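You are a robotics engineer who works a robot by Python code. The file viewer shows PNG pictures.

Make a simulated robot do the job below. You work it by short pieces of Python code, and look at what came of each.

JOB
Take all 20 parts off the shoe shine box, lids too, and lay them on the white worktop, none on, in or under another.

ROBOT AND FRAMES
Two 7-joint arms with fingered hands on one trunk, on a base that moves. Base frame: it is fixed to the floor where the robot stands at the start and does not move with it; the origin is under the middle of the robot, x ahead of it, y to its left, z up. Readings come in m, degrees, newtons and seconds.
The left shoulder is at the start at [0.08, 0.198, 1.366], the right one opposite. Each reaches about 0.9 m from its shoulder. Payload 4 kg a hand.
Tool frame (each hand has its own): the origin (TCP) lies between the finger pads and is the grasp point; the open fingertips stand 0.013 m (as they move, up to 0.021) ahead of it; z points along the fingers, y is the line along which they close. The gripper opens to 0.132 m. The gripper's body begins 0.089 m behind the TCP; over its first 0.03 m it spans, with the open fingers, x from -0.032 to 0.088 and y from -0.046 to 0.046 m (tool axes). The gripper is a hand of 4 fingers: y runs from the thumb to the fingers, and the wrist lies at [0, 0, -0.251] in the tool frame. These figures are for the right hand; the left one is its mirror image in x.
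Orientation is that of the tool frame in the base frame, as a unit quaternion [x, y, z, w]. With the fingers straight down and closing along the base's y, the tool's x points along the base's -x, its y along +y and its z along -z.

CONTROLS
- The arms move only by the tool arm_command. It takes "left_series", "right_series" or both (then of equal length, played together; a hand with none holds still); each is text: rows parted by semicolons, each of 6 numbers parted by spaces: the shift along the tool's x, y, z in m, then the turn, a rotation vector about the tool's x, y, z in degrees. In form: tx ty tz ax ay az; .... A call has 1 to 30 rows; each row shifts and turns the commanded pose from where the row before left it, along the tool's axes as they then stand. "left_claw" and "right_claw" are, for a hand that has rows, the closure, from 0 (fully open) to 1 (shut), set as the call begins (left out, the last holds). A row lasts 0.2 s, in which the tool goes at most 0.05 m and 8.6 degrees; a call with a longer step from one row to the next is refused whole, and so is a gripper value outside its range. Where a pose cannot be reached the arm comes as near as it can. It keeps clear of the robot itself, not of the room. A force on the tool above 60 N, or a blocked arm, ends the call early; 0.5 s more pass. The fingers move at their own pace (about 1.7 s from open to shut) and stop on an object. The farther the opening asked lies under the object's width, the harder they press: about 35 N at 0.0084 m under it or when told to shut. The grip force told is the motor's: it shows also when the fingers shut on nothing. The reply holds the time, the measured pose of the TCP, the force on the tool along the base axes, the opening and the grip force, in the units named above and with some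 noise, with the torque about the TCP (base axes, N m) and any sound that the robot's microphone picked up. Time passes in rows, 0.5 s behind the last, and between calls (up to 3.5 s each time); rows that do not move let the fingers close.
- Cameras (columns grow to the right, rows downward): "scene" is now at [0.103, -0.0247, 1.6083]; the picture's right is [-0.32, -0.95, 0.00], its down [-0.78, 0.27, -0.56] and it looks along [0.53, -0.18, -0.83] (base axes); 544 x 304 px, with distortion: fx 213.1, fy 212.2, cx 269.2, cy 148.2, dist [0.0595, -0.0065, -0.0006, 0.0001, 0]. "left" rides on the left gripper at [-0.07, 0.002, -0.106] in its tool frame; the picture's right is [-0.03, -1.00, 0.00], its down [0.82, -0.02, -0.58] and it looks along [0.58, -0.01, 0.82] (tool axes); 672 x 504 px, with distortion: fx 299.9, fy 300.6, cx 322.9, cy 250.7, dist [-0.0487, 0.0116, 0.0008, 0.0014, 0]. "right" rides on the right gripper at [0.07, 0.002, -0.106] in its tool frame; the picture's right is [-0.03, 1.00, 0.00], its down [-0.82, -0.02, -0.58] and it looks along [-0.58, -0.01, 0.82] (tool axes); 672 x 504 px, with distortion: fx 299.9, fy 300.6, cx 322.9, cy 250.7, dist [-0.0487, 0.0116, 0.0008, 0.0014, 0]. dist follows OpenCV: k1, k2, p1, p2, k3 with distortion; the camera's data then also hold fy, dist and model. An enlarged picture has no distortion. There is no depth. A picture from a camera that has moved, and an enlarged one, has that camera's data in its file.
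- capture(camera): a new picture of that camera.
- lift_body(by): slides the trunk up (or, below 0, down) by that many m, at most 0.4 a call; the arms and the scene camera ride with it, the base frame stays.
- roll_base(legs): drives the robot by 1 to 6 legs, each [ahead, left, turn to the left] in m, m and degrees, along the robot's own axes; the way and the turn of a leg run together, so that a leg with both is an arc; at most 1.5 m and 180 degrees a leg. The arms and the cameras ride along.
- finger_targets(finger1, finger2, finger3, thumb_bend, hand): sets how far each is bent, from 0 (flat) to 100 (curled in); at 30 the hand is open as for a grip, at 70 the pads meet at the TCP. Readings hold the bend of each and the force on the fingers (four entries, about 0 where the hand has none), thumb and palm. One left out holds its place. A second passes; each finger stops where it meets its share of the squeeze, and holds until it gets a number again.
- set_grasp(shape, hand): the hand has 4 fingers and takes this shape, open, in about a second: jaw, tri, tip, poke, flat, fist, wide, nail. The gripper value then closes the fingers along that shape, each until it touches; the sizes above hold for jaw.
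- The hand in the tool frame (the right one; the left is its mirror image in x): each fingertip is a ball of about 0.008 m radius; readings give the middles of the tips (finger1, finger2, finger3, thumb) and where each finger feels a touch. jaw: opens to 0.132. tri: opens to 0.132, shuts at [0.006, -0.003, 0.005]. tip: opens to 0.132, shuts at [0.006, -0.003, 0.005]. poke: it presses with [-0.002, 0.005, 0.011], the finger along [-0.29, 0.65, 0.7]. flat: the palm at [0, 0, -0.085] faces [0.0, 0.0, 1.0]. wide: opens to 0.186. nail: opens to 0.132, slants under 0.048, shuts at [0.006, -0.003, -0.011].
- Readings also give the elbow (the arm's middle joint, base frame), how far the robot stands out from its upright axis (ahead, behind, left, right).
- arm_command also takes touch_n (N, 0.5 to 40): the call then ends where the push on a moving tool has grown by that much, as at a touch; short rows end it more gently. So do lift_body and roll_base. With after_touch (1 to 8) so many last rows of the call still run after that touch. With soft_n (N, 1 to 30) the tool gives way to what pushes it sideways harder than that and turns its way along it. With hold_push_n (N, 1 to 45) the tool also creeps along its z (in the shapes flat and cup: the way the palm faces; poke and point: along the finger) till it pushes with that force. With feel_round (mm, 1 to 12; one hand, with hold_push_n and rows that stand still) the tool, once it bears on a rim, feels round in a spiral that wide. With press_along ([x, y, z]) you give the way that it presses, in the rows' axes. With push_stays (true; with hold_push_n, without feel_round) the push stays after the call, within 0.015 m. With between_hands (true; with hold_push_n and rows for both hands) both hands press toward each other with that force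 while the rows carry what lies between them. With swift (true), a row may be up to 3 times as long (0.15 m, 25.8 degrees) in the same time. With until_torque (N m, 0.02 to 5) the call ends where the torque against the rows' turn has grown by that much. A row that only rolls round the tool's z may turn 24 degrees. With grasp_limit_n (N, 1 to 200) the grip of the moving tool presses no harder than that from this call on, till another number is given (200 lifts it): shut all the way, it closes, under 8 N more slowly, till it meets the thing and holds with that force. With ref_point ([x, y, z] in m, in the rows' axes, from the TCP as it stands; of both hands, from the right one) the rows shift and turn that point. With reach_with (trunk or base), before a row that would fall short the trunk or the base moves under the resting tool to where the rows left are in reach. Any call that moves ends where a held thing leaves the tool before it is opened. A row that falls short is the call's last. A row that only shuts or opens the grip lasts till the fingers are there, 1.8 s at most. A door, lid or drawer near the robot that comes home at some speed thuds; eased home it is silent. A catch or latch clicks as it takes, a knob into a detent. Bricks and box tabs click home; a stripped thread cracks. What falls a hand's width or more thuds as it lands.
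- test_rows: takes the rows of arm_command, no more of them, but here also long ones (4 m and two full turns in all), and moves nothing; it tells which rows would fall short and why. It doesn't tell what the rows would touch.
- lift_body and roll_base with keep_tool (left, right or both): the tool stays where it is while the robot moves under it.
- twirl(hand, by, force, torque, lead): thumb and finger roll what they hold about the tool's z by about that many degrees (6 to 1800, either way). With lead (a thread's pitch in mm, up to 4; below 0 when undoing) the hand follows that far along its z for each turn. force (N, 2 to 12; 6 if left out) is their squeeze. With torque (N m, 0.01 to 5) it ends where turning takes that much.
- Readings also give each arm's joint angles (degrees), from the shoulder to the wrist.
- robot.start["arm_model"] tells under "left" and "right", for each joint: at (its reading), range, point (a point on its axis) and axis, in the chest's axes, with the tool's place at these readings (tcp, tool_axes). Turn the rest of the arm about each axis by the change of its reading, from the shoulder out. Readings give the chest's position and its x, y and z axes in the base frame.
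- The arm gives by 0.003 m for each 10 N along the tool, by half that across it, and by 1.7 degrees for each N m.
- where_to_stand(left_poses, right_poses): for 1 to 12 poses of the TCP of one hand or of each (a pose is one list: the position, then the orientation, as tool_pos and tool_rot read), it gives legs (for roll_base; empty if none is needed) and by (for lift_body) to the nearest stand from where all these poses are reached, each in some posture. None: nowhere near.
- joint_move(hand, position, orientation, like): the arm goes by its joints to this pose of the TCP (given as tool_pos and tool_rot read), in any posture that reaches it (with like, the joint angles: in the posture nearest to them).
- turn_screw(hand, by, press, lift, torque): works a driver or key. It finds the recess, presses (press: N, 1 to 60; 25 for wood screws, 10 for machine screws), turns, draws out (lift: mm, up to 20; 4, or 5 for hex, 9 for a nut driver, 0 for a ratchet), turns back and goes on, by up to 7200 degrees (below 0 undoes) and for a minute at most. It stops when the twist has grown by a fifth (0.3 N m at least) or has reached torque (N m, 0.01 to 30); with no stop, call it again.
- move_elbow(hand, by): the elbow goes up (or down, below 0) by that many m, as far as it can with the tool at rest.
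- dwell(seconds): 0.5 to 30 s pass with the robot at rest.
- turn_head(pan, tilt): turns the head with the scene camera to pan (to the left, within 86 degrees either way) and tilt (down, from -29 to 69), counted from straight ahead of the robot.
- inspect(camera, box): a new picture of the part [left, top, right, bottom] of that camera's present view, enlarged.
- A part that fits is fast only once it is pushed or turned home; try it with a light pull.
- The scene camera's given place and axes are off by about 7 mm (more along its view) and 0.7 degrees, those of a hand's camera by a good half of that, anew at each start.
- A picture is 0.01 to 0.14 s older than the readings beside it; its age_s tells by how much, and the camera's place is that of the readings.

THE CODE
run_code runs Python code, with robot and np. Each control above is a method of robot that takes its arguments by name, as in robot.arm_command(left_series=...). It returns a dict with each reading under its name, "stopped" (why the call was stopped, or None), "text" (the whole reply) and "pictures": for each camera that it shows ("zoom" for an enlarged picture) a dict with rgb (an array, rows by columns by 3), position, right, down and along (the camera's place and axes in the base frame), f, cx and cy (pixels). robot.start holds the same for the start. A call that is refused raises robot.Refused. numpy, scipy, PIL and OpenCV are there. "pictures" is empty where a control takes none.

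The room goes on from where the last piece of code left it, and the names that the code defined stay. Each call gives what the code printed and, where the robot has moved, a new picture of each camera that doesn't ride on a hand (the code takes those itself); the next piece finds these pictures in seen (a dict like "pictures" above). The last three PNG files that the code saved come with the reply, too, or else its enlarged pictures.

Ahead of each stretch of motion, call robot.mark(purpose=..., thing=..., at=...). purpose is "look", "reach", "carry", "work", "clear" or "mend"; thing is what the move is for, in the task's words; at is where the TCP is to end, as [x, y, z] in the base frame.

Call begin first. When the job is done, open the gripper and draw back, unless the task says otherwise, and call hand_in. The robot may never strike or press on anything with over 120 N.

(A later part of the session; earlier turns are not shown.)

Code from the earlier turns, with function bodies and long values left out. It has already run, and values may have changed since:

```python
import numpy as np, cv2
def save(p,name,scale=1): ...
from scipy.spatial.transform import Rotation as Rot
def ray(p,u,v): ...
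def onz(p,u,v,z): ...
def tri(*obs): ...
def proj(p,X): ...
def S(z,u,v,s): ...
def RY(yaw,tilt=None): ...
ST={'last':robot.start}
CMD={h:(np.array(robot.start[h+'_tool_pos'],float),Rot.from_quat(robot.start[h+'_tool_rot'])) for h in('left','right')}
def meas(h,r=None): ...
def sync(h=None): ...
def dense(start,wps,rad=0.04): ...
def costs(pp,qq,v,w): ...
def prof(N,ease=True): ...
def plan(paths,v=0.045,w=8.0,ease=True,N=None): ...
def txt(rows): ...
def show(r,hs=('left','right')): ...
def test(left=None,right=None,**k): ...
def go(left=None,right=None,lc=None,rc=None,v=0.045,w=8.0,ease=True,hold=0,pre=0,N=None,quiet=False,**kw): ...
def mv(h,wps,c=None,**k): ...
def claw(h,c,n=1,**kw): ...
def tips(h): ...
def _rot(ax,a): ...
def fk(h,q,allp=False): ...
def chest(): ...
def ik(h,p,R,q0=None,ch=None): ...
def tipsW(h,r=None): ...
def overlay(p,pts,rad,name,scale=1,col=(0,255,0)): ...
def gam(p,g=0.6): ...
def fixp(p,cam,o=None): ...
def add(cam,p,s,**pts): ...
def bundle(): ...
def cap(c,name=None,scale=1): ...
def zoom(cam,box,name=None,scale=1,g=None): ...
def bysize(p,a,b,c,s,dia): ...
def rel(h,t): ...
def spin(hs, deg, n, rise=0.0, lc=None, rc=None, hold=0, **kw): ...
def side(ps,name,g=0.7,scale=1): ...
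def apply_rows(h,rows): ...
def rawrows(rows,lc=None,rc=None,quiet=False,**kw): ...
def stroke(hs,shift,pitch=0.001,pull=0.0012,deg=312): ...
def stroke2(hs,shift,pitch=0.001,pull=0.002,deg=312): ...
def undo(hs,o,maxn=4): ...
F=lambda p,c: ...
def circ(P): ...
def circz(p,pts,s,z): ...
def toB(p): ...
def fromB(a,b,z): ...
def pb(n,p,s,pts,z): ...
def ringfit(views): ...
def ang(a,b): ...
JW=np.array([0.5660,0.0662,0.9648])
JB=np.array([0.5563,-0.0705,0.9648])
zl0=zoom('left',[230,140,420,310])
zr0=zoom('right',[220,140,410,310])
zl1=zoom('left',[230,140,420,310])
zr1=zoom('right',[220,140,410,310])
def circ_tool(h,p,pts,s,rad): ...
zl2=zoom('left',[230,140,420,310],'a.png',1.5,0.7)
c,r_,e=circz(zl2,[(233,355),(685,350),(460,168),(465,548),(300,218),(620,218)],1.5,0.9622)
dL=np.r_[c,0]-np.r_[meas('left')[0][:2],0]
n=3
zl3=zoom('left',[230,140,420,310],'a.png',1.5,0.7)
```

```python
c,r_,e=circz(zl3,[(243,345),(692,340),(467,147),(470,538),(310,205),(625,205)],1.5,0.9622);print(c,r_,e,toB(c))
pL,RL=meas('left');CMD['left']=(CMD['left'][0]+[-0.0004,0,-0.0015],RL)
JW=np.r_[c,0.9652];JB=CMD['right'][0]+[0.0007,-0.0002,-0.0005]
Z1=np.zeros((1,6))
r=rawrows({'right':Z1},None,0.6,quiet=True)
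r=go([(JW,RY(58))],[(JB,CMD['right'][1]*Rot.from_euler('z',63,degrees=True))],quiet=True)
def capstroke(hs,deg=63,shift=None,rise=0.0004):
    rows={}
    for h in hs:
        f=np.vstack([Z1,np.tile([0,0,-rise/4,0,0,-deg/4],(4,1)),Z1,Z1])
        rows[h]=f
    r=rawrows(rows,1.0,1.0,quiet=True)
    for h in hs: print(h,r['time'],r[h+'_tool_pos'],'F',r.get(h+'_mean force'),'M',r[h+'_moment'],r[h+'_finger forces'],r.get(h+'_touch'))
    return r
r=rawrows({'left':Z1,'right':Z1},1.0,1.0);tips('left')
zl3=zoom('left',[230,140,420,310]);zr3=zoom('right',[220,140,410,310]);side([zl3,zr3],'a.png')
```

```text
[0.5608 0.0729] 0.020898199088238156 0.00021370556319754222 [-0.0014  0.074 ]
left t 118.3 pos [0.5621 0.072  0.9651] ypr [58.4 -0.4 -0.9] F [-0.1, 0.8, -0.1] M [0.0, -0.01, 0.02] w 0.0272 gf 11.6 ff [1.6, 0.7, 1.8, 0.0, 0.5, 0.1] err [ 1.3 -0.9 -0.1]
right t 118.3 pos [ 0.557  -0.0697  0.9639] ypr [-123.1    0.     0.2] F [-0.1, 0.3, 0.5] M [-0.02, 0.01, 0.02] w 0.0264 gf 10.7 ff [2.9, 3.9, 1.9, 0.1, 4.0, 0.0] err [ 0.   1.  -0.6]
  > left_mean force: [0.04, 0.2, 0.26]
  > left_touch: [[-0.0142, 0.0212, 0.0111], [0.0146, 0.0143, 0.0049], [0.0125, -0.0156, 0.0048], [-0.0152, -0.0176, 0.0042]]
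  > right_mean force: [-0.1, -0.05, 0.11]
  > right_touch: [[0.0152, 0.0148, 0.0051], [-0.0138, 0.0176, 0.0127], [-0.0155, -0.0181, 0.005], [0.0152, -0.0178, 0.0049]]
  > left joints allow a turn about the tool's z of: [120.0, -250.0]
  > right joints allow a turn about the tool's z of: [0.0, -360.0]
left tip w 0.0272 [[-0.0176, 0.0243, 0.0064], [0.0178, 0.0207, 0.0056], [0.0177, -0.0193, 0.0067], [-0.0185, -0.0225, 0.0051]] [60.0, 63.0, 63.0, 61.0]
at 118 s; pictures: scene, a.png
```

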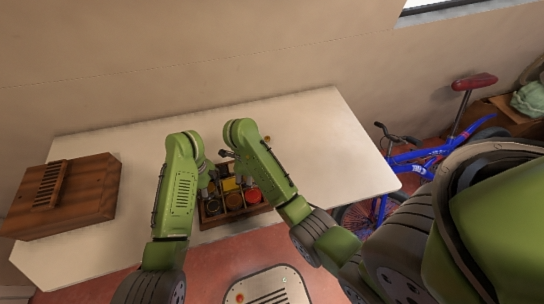

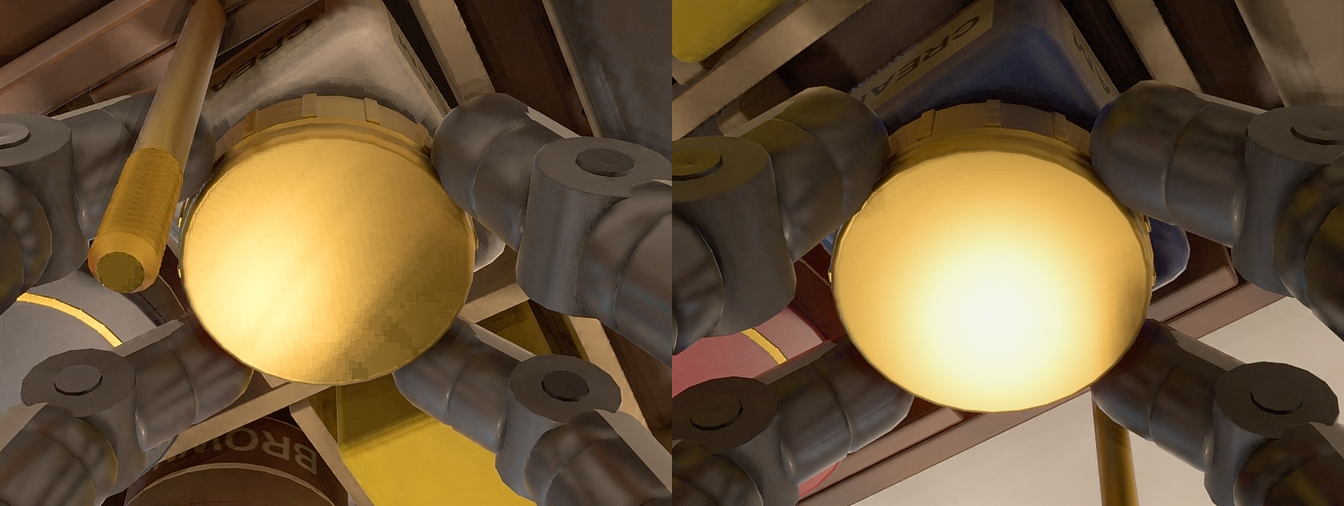

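```python
Rm=meas('left')[1];Rc=CMD['left'][1];CMD['left']=(CMD['left'][0],Rc*Rot.from_rotvec(0.8*(Rc.inv()*Rm).as_rotvec()))
JW=fromB(0.0015,0.0695,0.9655);JB=CMD['right'][0]+[0,0,0.0004]
r=go([(JW,RY(118))],[(JB,RY(-61))],w=8.5,ease=False,hold=2)
def capcycle(hs,deg=63,dz=0.0,sh=None):
    r=rawrows({h:Z1 for h in hs},0.63,0.63,quiet=True)
    rows={}
    for h in hs:
        rows[h]=np.tile([0,0,0,0,0,deg/3],(3,1)).astype(float)
        if sh is not None: rows[h]=np.vstack([np.r_[CMD[h][1].inv().apply(sh[h]),0,0,0],rows[h]])
    r=rawrows(rows,quiet=True)
    if r['stopped']: return r
    return capstroke(hs,deg)
zl3=zoom('left',[230,140,420,310]);zr3=zoom('right',[220,140,410,310]);side([zl3,zr3],'a.png')
```

```text
left t 120.9 pos [0.5645 0.0681 0.9649] ypr [118.   -0.   -0.5] F [-1.4, -0.9, 0.6] M [0.0, 0.07, -0.01] w 0.0231 gf 10.8 ff [12.8, 12.7, 12.3, 0.0, 15.3, 0.0] err [ 1.1 -0.1 -0.6]
right t 120.9 pos [ 0.5574 -0.0704  0.9638] ypr [-61.5  -0.2   0.4] F [3.0, 1.2, -0.5] M [-0.01, -0.11, -0.08] w 0.0239 gf 15.5 ff [15.1, 24.6, 13.6, 0.0, 18.0, 0.0] err [ 0.4  0.3 -1.1]
  > left_mean force: [-1.77, 0.47, 0.09]
  > left_touch: [[-0.0136, 0.0187, 0.0051], [0.0156, 0.0127, 0.0045], [0.0146, -0.0132, 0.004], [-0.0158, -0.0152, 0.0039]]
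  > right_mean force: [2.85, 0.04, -0.02]
  > right_touch: [[0.015, 0.0158, 0.0048], [-0.0169, 0.0128, 0.0056], [-0.0153, -0.0153, 0.002], [0.0178, -0.0147, 0.004]]
  > left joints allow a turn about the tool's z of: [180.0, -190.0]
  > right joints allow a turn about the tool's z of: [70.0, -300.0]
at 121 s; pictures: scene, a.png
```

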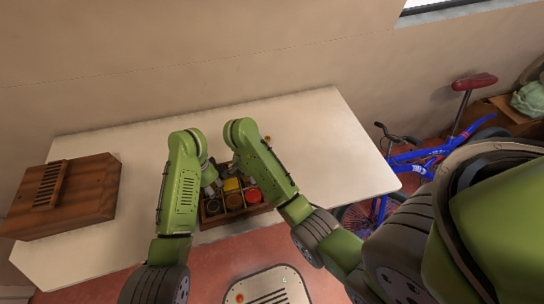

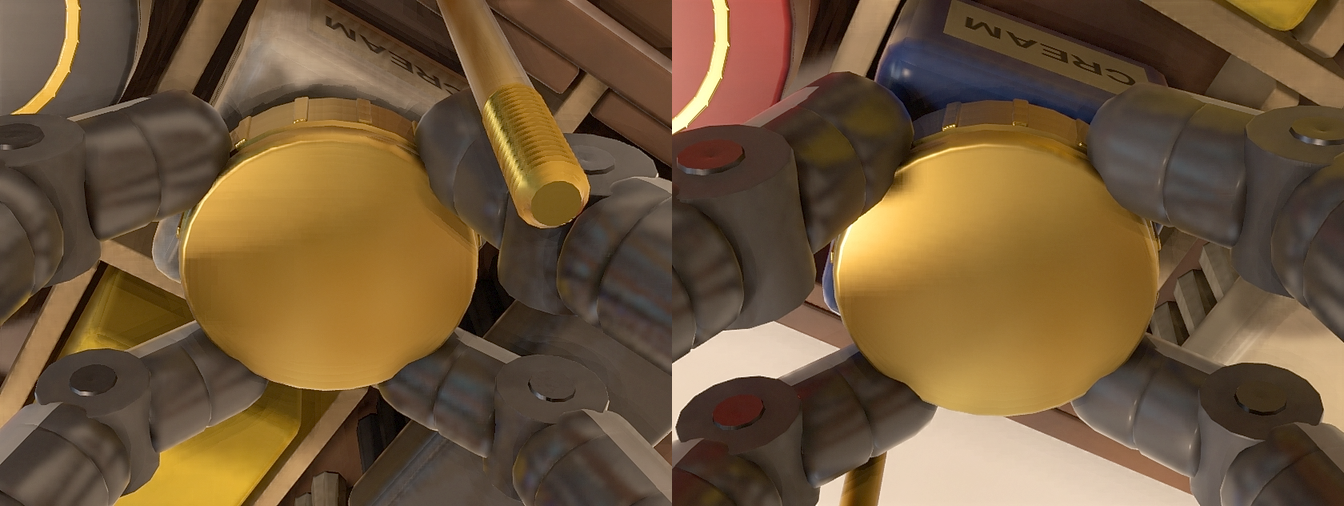

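```python
ims=[]
for k in range(3):
    r=capcycle(['left','right'],sh={'left':[-0.0003,0,0],'right':[0.0005,0,0.0003]} if k==0 else None)
    ims.append((zoom('left',[230,140,420,310]),zoom('right',[220,140,410,310])))
    if r['stopped']: break
side([i[0] for i in ims],'a.png',scale=0.8);side([i[1] for i in ims],'b.png',scale=0.8)
```

```text
left 126.6 [0.5637, 0.0696, 0.9656] F [-0.91, 0.3, -0.17] M [0.02, 0.0, -0.03] [16.9, 18.3, 14.9, 0.0, 16.6, 0.0] [[-0.0146, 0.0164, 0.0033], [0.0153, 0.0149, 0.005], [0.0149, -0.0136, 0.0028], [-0.0152, -0.0144, 0.0038]]
right 126.6 [0.558, -0.0689, 0.9659] F [-0.63, 0.47, 0.32] M [-0.01, 0.08, -0.04] [9.5, 12.0, 10.3, 0.1, 8.8, 0.0] [[0.0138, 0.015, 0.0045], [-0.0154, 0.0159, 0.0033], [-0.016, -0.0172, 0.0049], [0.015, -0.0152, 0.0045]]
left 131.7 [0.5639, 0.068, 0.9651] F [-0.8, -0.26, 0.07] M [0.0, -0.03, 0.0] [14.3, 11.0, 12.6, 0.0, 10.6, 0.0] [[-0.0164, 0.0161, 0.0037], [0.0139, 0.0177, 0.0041], [0.0157, -0.0133, 0.0042], [-0.0155, -0.0141, 0.0039]]
right 131.7 [0.5561, -0.0696, 0.9665] F [-0.89, -0.26, 0.27] M [-0.01, 0.05, -0.01] [12.9, 13.7, 15.9, 0.1, 14.5, 0.0] [[0.0158, 0.0142, 0.0031], [-0.0148, 0.0173, 0.0041], [-0.016, -0.0134, 0.0038], [0.0153, -0.0126, 0.0037]]
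left 138.1 [0.5656, 0.0687, 0.9671] F [-1.48, 0.34, -0.2] M [0.03, 0.04, -0.05] [12.4, 14.5, 11.9, 0.0, 13.4, 0.0] [[-0.0137, 0.0151, 0.0033], [0.0155, 0.014, 0.003], [0.0137, -0.0161, 0.0035], [-0.0162, -0.0131, 0.0035]]
right 138.1 [0.5576, -0.0707, 0.9665] F [0.77, 0.24, -0.07] M [0.01, -0.07, -0.02] [9.1, 11.3, 10.9, 0.1, 9.3, 0.0] [[0.0151, 0.0154, 0.0024], [-0.0154, 0.0142, 0.0028], [-0.0147, -0.014, 0.0028], [0.0151, -0.0146, 0.0027]]
at 138 s; pictures: scene, a.png, b.png
```

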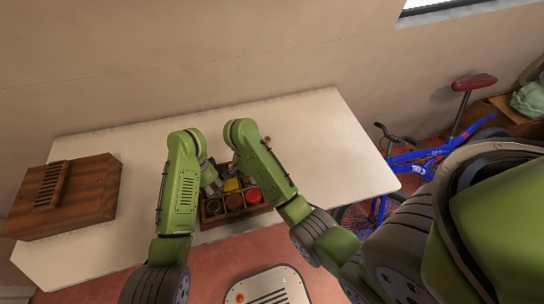

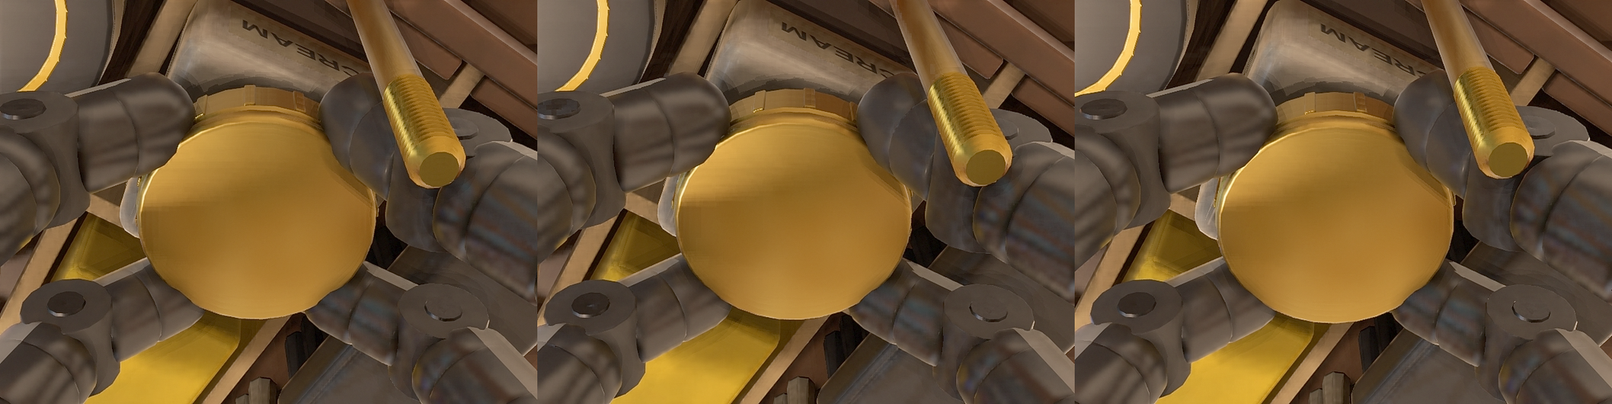

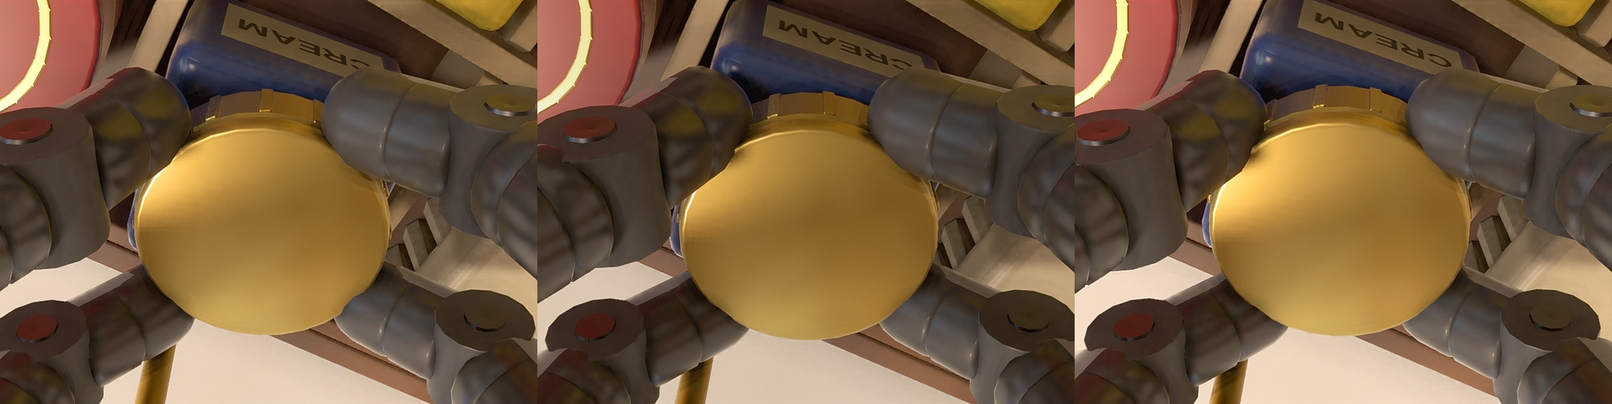

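```python
r=capcycle(['left','right'])
A=(zoom('left',[230,110,420,280]),zoom('right',[220,110,410,280]))
r=go([(CMD['left'][0]+[0,0,0.008],None)],[(CMD['right'][0]+[0,0,0.008],None)],v=0.004,hold=2)
B=(zoom('left',[230,110,420,280]),zoom('right',[220,110,410,280]))
side([A[0],B[0]],'a.png');side([A[1],B[1]],'b.png')
```

```text
left 143.9 [0.5653, 0.0675, 0.9671] F [-1.72, 0.61, 0.06] M [-0.05, 0.09, -0.04] [10.9, 11.0, 11.7, 0.0, 10.5, 0.0] [[-0.0146, 0.0125, 0.0025], [0.0153, 0.0177, 0.003], [0.0156, -0.0156, 0.0028], [-0.0147, -0.013, 0.0013]]
right 143.9 [0.5573, -0.0698, 0.965] F [0.68, -0.18, -0.37] M [0.03, -0.03, -0.06] [10.0, 9.6, 8.4, 0.0, 9.2, 0.1] [[0.0146, 0.017, 0.0052], [-0.0156, 0.0156, 0.0044], [-0.0131, -0.0158, 0.0059], [0.0166, -0.0144, 0.0037]]
left t 145.4 pos [0.5644 0.0685 0.9757] ypr [118.2  -0.   -0.5] F [-1.0, 0.2, -0.6] M [-0.02, 0.03, 0.01] w 0.0232 gf 10.2 ff [10.0, 10.2, 11.2, 0.0, 10.1, 0.0] err [1.3 0.3 0.6]
right t 145.4 pos [ 0.5569 -0.0698  0.9729] ypr [-60.9  -0.2   0.1] F [-0.3, -0.4, -0.7] M [0.03, -0.01, 0.02] w 0.0248 gf 12.2 ff [9.9, 10.2, 10.0, 0.0, 10.0, 0.0] err [-0.6  0.9 -1.9]
  > left_mean force: [-0.96, 0.04, -0.84]
  > left_touch: [[-0.0153, 0.0127, 0.0025], [0.0147, 0.0164, 0.0033], [0.0151, -0.0153, 0.0028], [-0.015, -0.0127, 0.0024]]
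  > right_mean force: [-0.34, 0.09, -0.53]
  > right_touch: [[0.0156, 0.0152, 0.0043], [-0.0148, 0.0144, 0.003], [-0.0152, -0.0139, 0.0026], [0.0166, -0.0144, 0.004]]
  > left joints allow a turn about the tool's z of: [180.0, -190.0]
  > right joints allow a turn about the tool's z of: [70.0, -300.0]
at 145 s; pictures: scene, a.png, b.png
```

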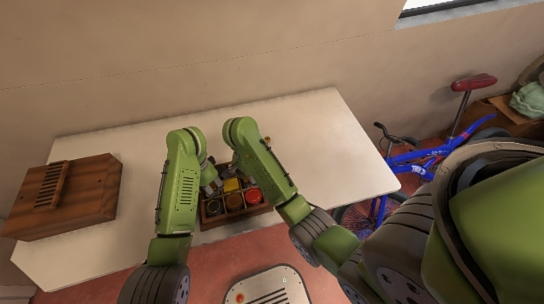

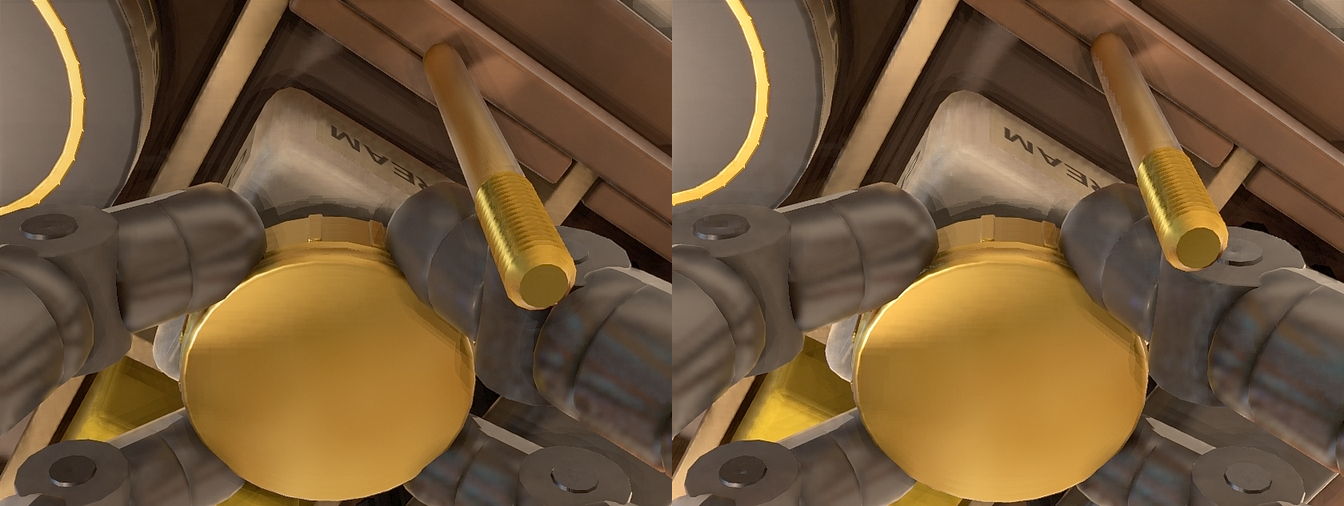

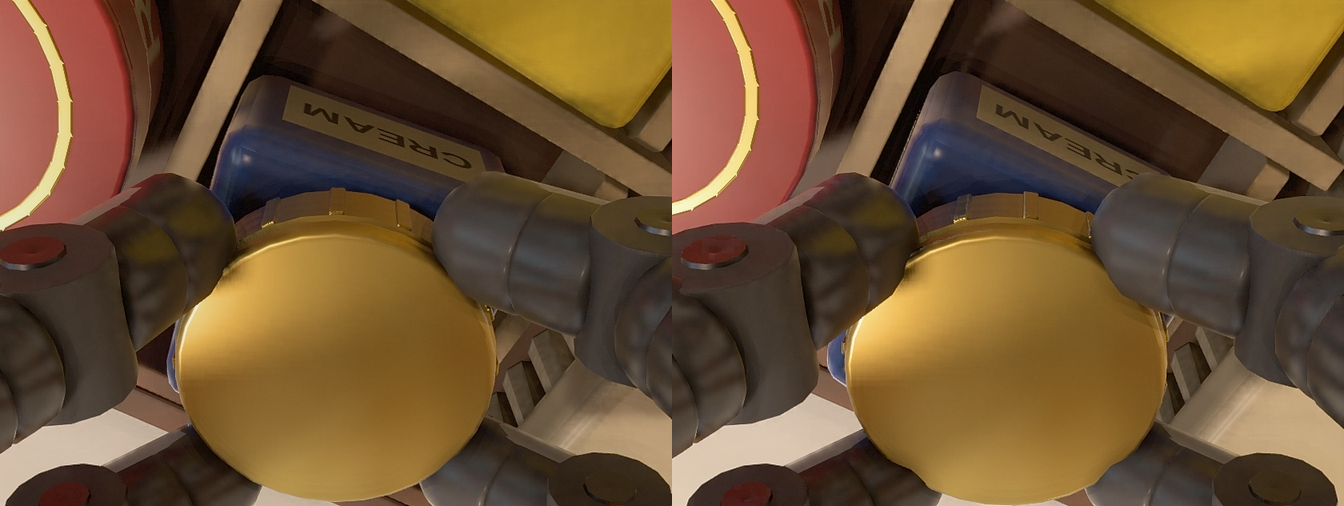

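```python
r=go([(CMD['left'][0]+[0,0,-0.008],None)],[(CMD['right'][0]+[0,0,-0.008],None)],v=0.006,quiet=True)
r=capcycle(['left','right'],sh={'left':[-0.0006,0,0.001],'right':[0,0,0.0008]})
r=capcycle(['left','right'])
def lifttest(hs,d=0.006):
    A={h:zoom(h,[225,110,415,280]) for h in hs}
    r=go(**{h:[(CMD[h][0]+[0,0,d],None)] for h in hs},v=0.004,hold=2,quiet=True)
    for h in hs:
        side([A[h],zoom(h,[225,110,415,280])],h+'.png');print(h,r[h+'_tool_pos'],r[h+'_mean force'],r[h+'_finger forces'])
lifttest(['left','right'])
```

```text
left 152.2 [0.5623, 0.0678, 0.9683] F [-0.75, -0.33, 0.06] M [0.0, 0.04, 0.0] [12.8, 15.8, 12.9, 0.0, 15.8, 0.0] [[-0.0142, 0.0171, 0.0038], [0.0168, 0.0139, 0.0045], [0.0148, -0.0146, 0.0029], [-0.0176, -0.0138, 0.0045]]
right 152.2 [0.5563, -0.0689, 0.9674] F [-0.47, 0.18, 0.24] M [0.02, 0.02, -0.03] [12.6, 10.4, 12.8, 0.0, 10.0, 0.0] [[0.0143, 0.0163, 0.0034], [-0.0137, 0.0165, 0.0038], [-0.0153, -0.0143, 0.0039], [0.0146, -0.0168, 0.0037]]
left 157.9 [0.5639, 0.0686, 0.9694] F [-1.65, 0.45, -0.1] M [0.03, 0.08, 0.01] [13.9, 12.8, 16.2, 0.1, 11.9, 0.0] [[-0.0148, 0.0132, 0.0039], [0.015, 0.0161, 0.0031], [0.0159, -0.0146, 0.0029], [-0.015, -0.0132, 0.0022]]
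right 157.9 [0.5563, -0.0696, 0.9688] F [1.07, -0.38, -0.07] M [0.0, -0.05, -0.01] [10.9, 11.5, 9.9, 0.0, 11.5, 0.0] [[0.015, 0.0167, 0.0026], [-0.0145, 0.0133, 0.0025], [-0.0148, -0.0123, 0.0034], [0.0155, -0.0162, 0.002]]
left [0.5631, 0.0673, 0.9746] [-0.09, 0.22, -0.74] [16.1, 15.2, 17.1, 0.1, 12.4, 0.0]
right [0.5578, -0.0711, 0.9749] [0.69, -0.08, -1.07] [10.4, 9.7, 9.4, 0.0, 10.4, 0.0]
at 160 s; pictures: scene, left.png, right.png
```

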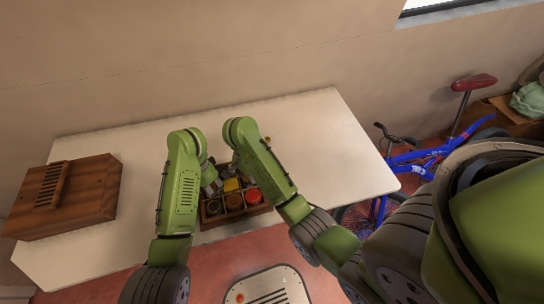

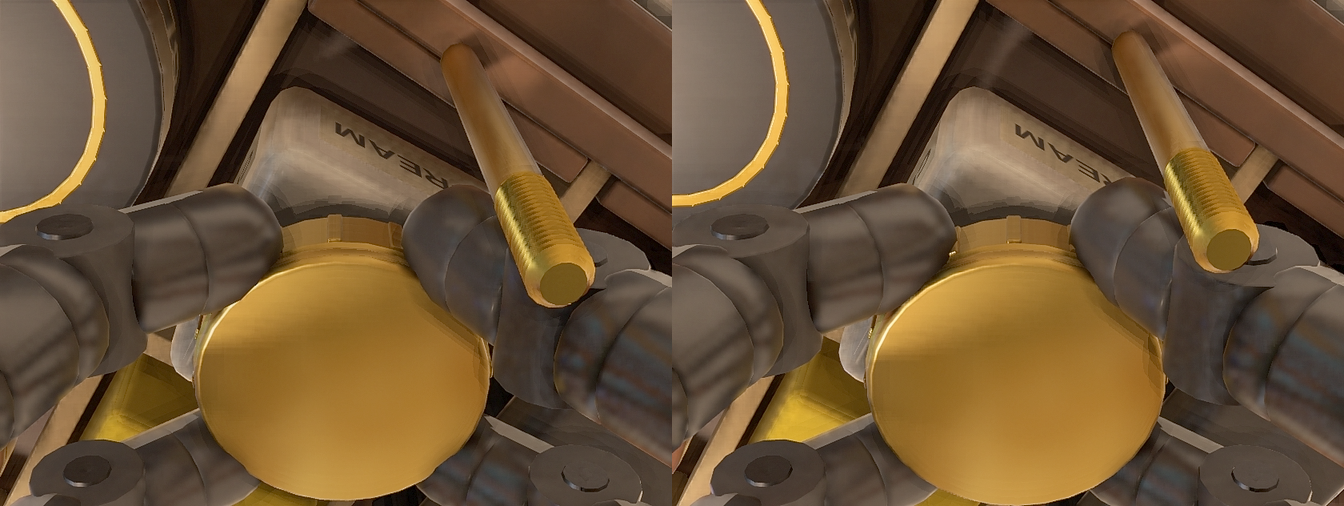

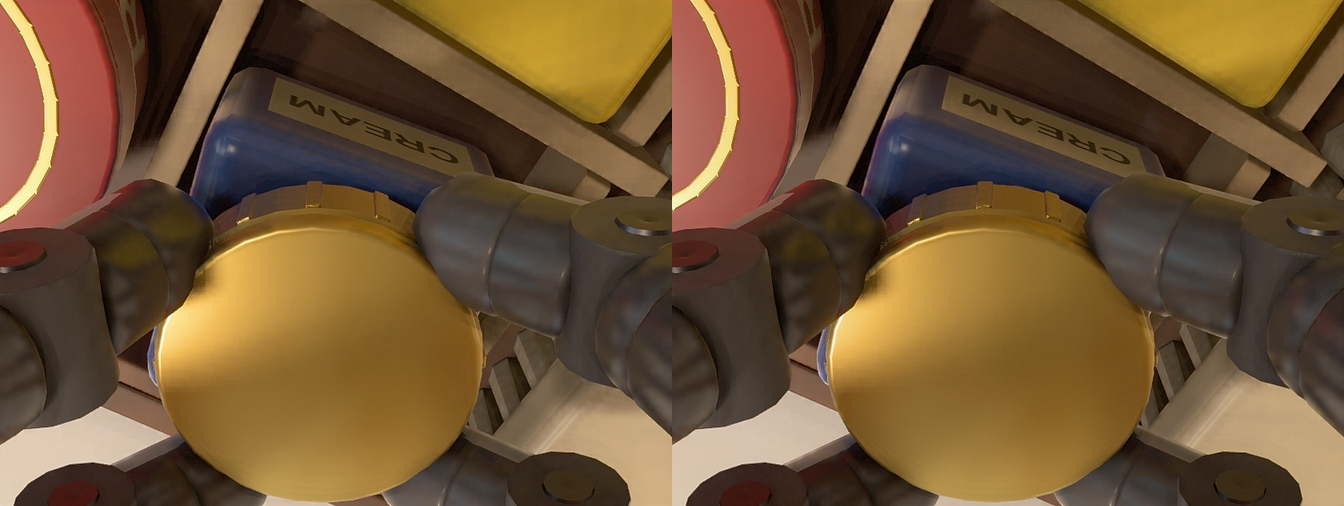

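```python
r=go([(CMD['left'][0]+[0,0,-0.006],None)],[(CMD['right'][0]+[0,0,-0.006],None)],v=0.006,quiet=True)
r=capcycle(['left','right'],sh={'left':[-0.0003,0,0.0003],'right':[0,0,0.0]})
r=capcycle(['left','right'])
lifttest(['left','right'])
```

```text
left 167.4 [0.5631, 0.0663, 0.9683] F [-0.2, -0.24, 0.31] M [0.03, 0.0, 0.01] [16.4, 11.7, 12.3, 0.0, 12.8, 0.1] [[-0.0163, 0.015, 0.0043], [0.0145, 0.0142, 0.0035], [0.0145, -0.0147, 0.0041], [-0.0164, -0.0178, 0.0046]]
right 167.4 [0.5583, -0.0689, 0.9689] F [1.59, -0.4, -0.15] M [0.01, -0.11, -0.03] [12.3, 8.7, 10.3, 0.1, 10.1, 0.0] [[0.0162, 0.0174, 0.0034], [-0.0143, 0.012, 0.0027], [-0.0141, -0.0107, 0.0029], [0.0162, -0.0187, 0.0023]]
left 172.6 [0.5625, 0.0668, 0.9681] F [0.14, 0.23, 0.13] M [0.02, -0.01, 0.0] [13.4, 13.3, 12.9, 0.0, 13.2, 0.0] [[-0.015, 0.0155, 0.0042], [0.0151, 0.0151, 0.0034], [0.0151, -0.0138, 0.0027], [-0.0165, -0.0138, 0.0023]]
right 172.6 [0.5571, -0.0702, 0.9691] F [1.47, -0.63, 0.85] M [-0.01, -0.02, 0.01] [10.3, 0.0, 0.0, 0.0, 11.4, 0.0] [[0.0168, 0.0173, 0.0046], None, None, [0.0157, -0.02, 0.0013]]
left [0.5636, 0.0681, 0.9755] [-0.77, 0.31, -0.45] [13.4, 13.3, 12.9, 0.0, 13.2, 0.0]
right [0.5581, -0.0687, 0.9752] [0.45, -0.05, -0.2] [9.7, 0.1, 0.1, 0.0, 10.9, 0.1]
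at 174 s; pictures: scene, left.png, right.png
```

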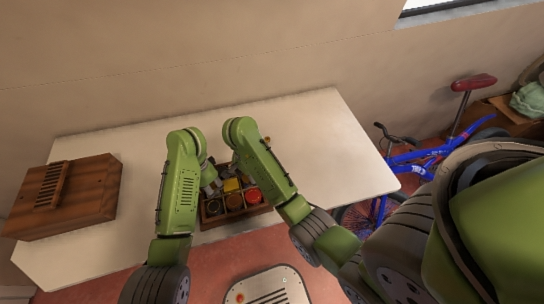

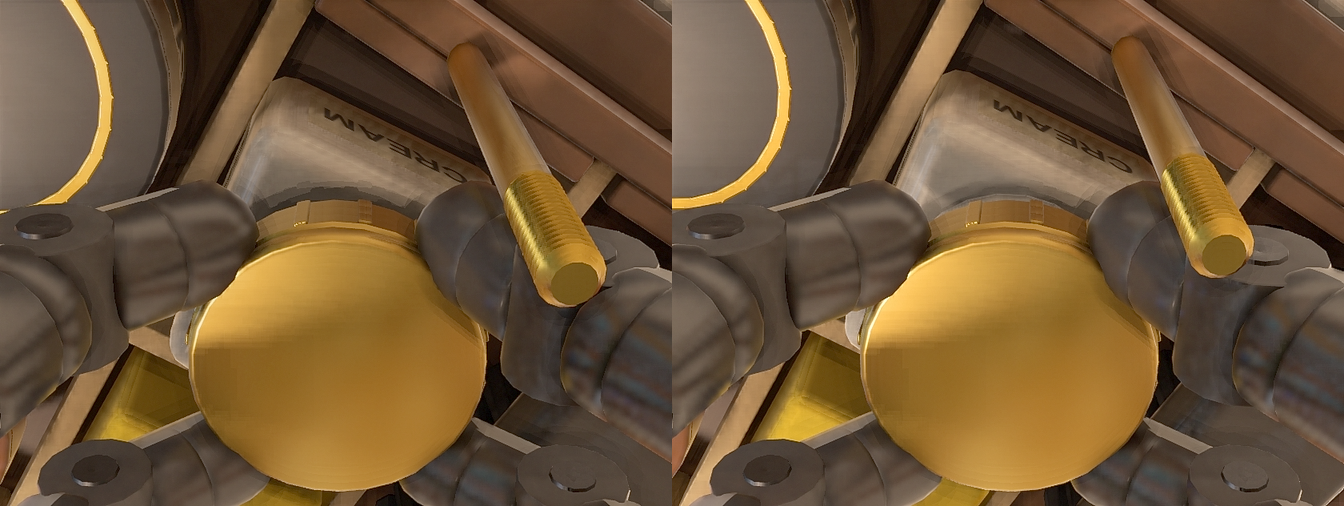

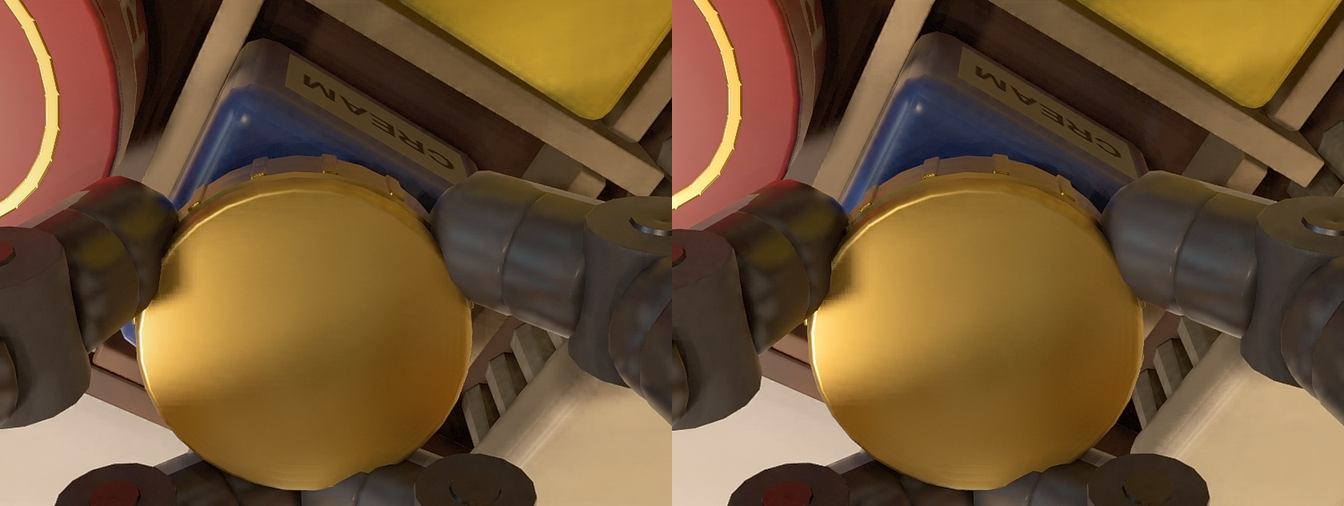

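```python
tips('right');print(ST['last']['right_touch'])
lp=cap('left');save(gam(lp,0.7),'a.png',1.3)
u,v=proj(lp,CMD['right'][0]);print(u,v)
z=zoom('left',[max(0,u-60),v-50,u+60,min(504,v+40)],'b.png',1.3,0.7)
z=zoom('scene',[230,165,275,205],'c.png',2,0.7)
```

```text
right tip w 0.0241 [[0.0187, 0.0217, 0.0054], [-0.018, 0.0033, 0.0028], [-0.018, -0.0087, 0.0027], [0.019, -0.0243, 0.0048]] [62.0, 73.0, 70.0, 60.0]
[[0.0164, 0.0168, 0.0044], None, None, [0.0164, -0.0199, 0.0024]]
215.34866469589883 387.32720346926067
at 174 s; pictures: a.png, b.png, c.png
```

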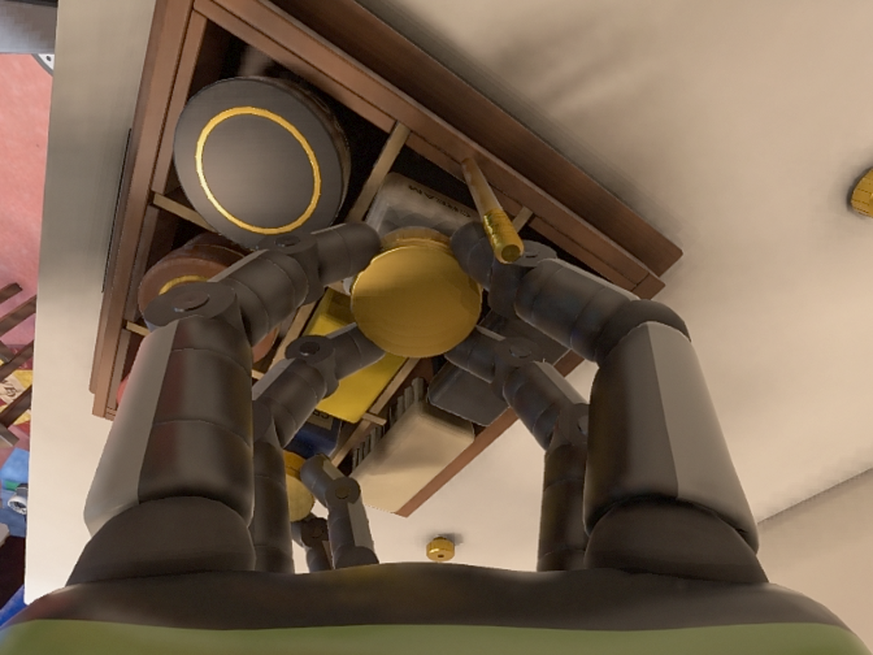

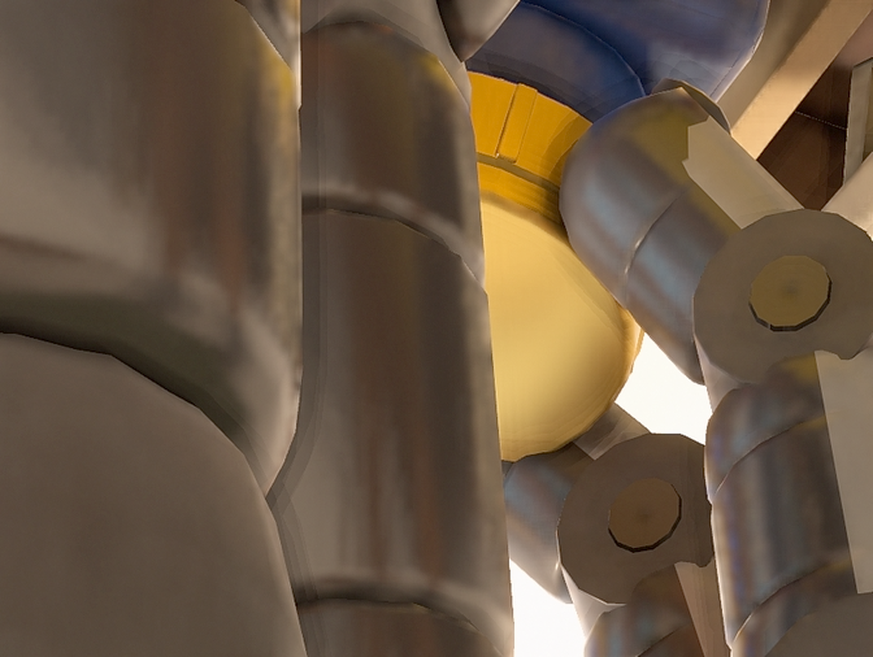

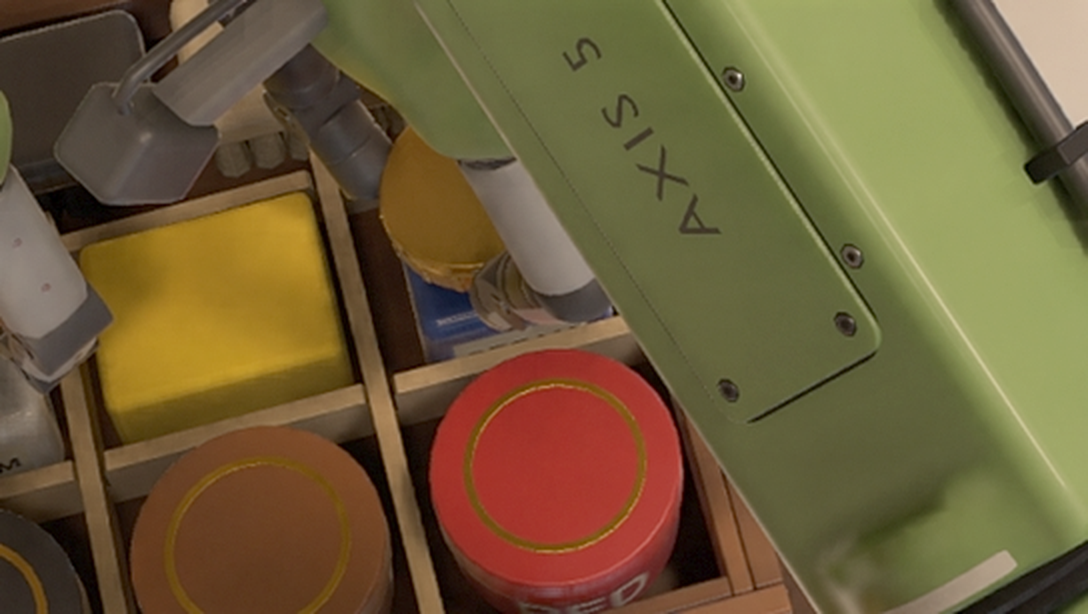

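```python
robot.mark(purpose='carry',thing='caps of both cream jars',at=[0.72,0.28,0.914])
pl,pr=CMD['left'][0],CMD['right'][0]
Lp=[(np.r_[pl[:2],1.055],RY(118),0.02),([0.70,0.26,1.03],RY(100)),([0.72,0.28,0.96],RY(95)),([0.72,0.28,0.924],RY(95))]
Rp=[(np.r_[pr[:2],1.055],RY(-61),0.02),([0.695,-0.265,1.03],RY(-75)),([0.715,-0.285,0.96],RY(-80)),([0.715,-0.285,0.924],RY(-80))]
test(Lp,Rp,v=0.035)
r=go([(pl+[0,0,0.015],None)],[(pr+[0,0,0.015],None)],v=0.008,ease=False,quiet=True)
side([zoom('left',[225,80,415,280]),zoom('right',[225,80,415,280])],'a.png');show(r)
```

```text
rows 14 every row is in reach
left fingertips at the last pose, as now bent (base frame): [[0.699, 0.296, 0.92], [0.705, 0.26, 0.921], [0.738, 0.263, 0.922], [0.736, 0.3, 0.922]]
right fingertips at the last pose, as now bent (base frame): [[0.732, -0.263, 0.92], [0.72, -0.302, 0.922], [0.708, -0.304, 0.922], [0.687, -0.27, 0.92]]
left t 174.4 pos [0.5615 0.0672 0.9891] ypr [118.2  -0.1  -0.6] F [-0.7, -0.1, -1.5] M [0.05, 0.0, -0.04] w 0.0233 gf 15.1 ff [14.3, 13.6, 13.5, 0.0, 13.7, 0.0] err [-0.7 -1.  -1.9]
right t 174.4 pos [ 0.5561 -0.0697  0.9897] ypr [-61.2  -0.2   0.3] F [-0.7, 0.0, -0.8] M [0.0, -0.01, -0.03] w 0.0241 gf 10.6 ff [9.7, 0.0, 0.0, 0.0, 10.9, 0.1] err [-1.4  1.  -0.5]
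  > left_touch: [[-0.015, 0.0164, 0.0027], [0.0148, 0.0153, 0.0029], [0.0152, -0.0134, 0.0025], [-0.0165, -0.0138, 0.0026]]
  > right_touch: [[0.0174, 0.0173, 0.0041], -, -, [0.0156, -0.0196, 0.0026]]
  > left joints allow a turn about the tool's z of: [180.0, -200.0]
  > right joints allow a turn about the tool's z of: [70.0, -300.0]
at 174 s; pictures: scene, a.png
```

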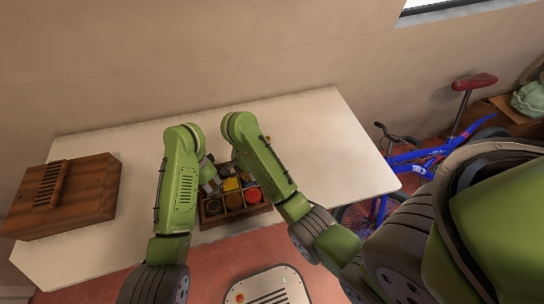

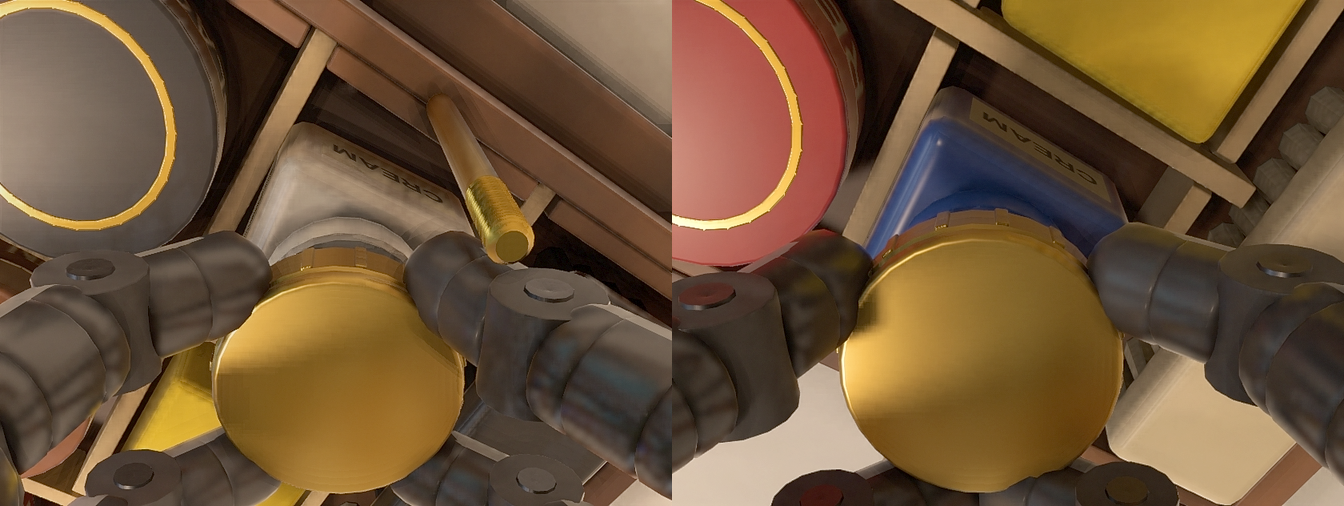

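```python
r=go(Lp,Rp,v=0.035,quiet=True)
r=go([([0.72,0.28,0.911],None)],[([0.715,-0.285,0.911],None)],v=0.003,touch_n=2.5,ease=False)
side([zoom('left',[225,140,415,310]),zoom('right',[225,140,415,310])],'a.png')
zs=zoom('scene',[194,160,274,228],'b.png',2.4,0.65)
```

```text
STOPPED: stopped in row 5 (right hand): the force on the tool changed by as much as was asked; the commanded pose now lies on the row's line, as far along as the tool got
left t 179.9 pos [0.7202 0.2795 0.9149] ypr [95.4 -0.4 -0.6] F [0.5, -0.3, -0.4] M [-0.02, 0.04, 0.03] w 0.023 gf 15.0 ff [16.3, 15.6, 17.0, 0.0, 17.1, 0.1] err [ 0.2 -0.5  3.9]
right t 179.9 pos [ 0.7144 -0.285   0.9142] ypr [-80.   -0.1   0.1] F [0.5, 0.4, -0.3] M [-0.01, 0.02, 0.03] w 0.0242 gf 10.5 ff [10.0, 0.0, 0.0, 0.0, 11.4, 0.1] err [-0.6  0.   3.2]
  > left_touch: [[-0.0155, 0.0162, 0.0022], [0.0153, 0.015, 0.0037], [0.0145, -0.0137, 0.003], [-0.0145, -0.0138, 0.0033]]
  > right_touch: [[0.0173, 0.0169, 0.0042], -, -, [0.0154, -0.0203, 0.004]]
  > left joints allow a turn about the tool's z of: [140.0, -210.0]
  > right joints allow a turn about the tool's z of: [40.0, -300.0]
  > stopped in row 5 (right hand): the force on the tool changed by as much as was asked; the commanded pose now lies on the row's line, as far along as the tool got
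at 180 s; pictures: scene, a.png, b.png
```

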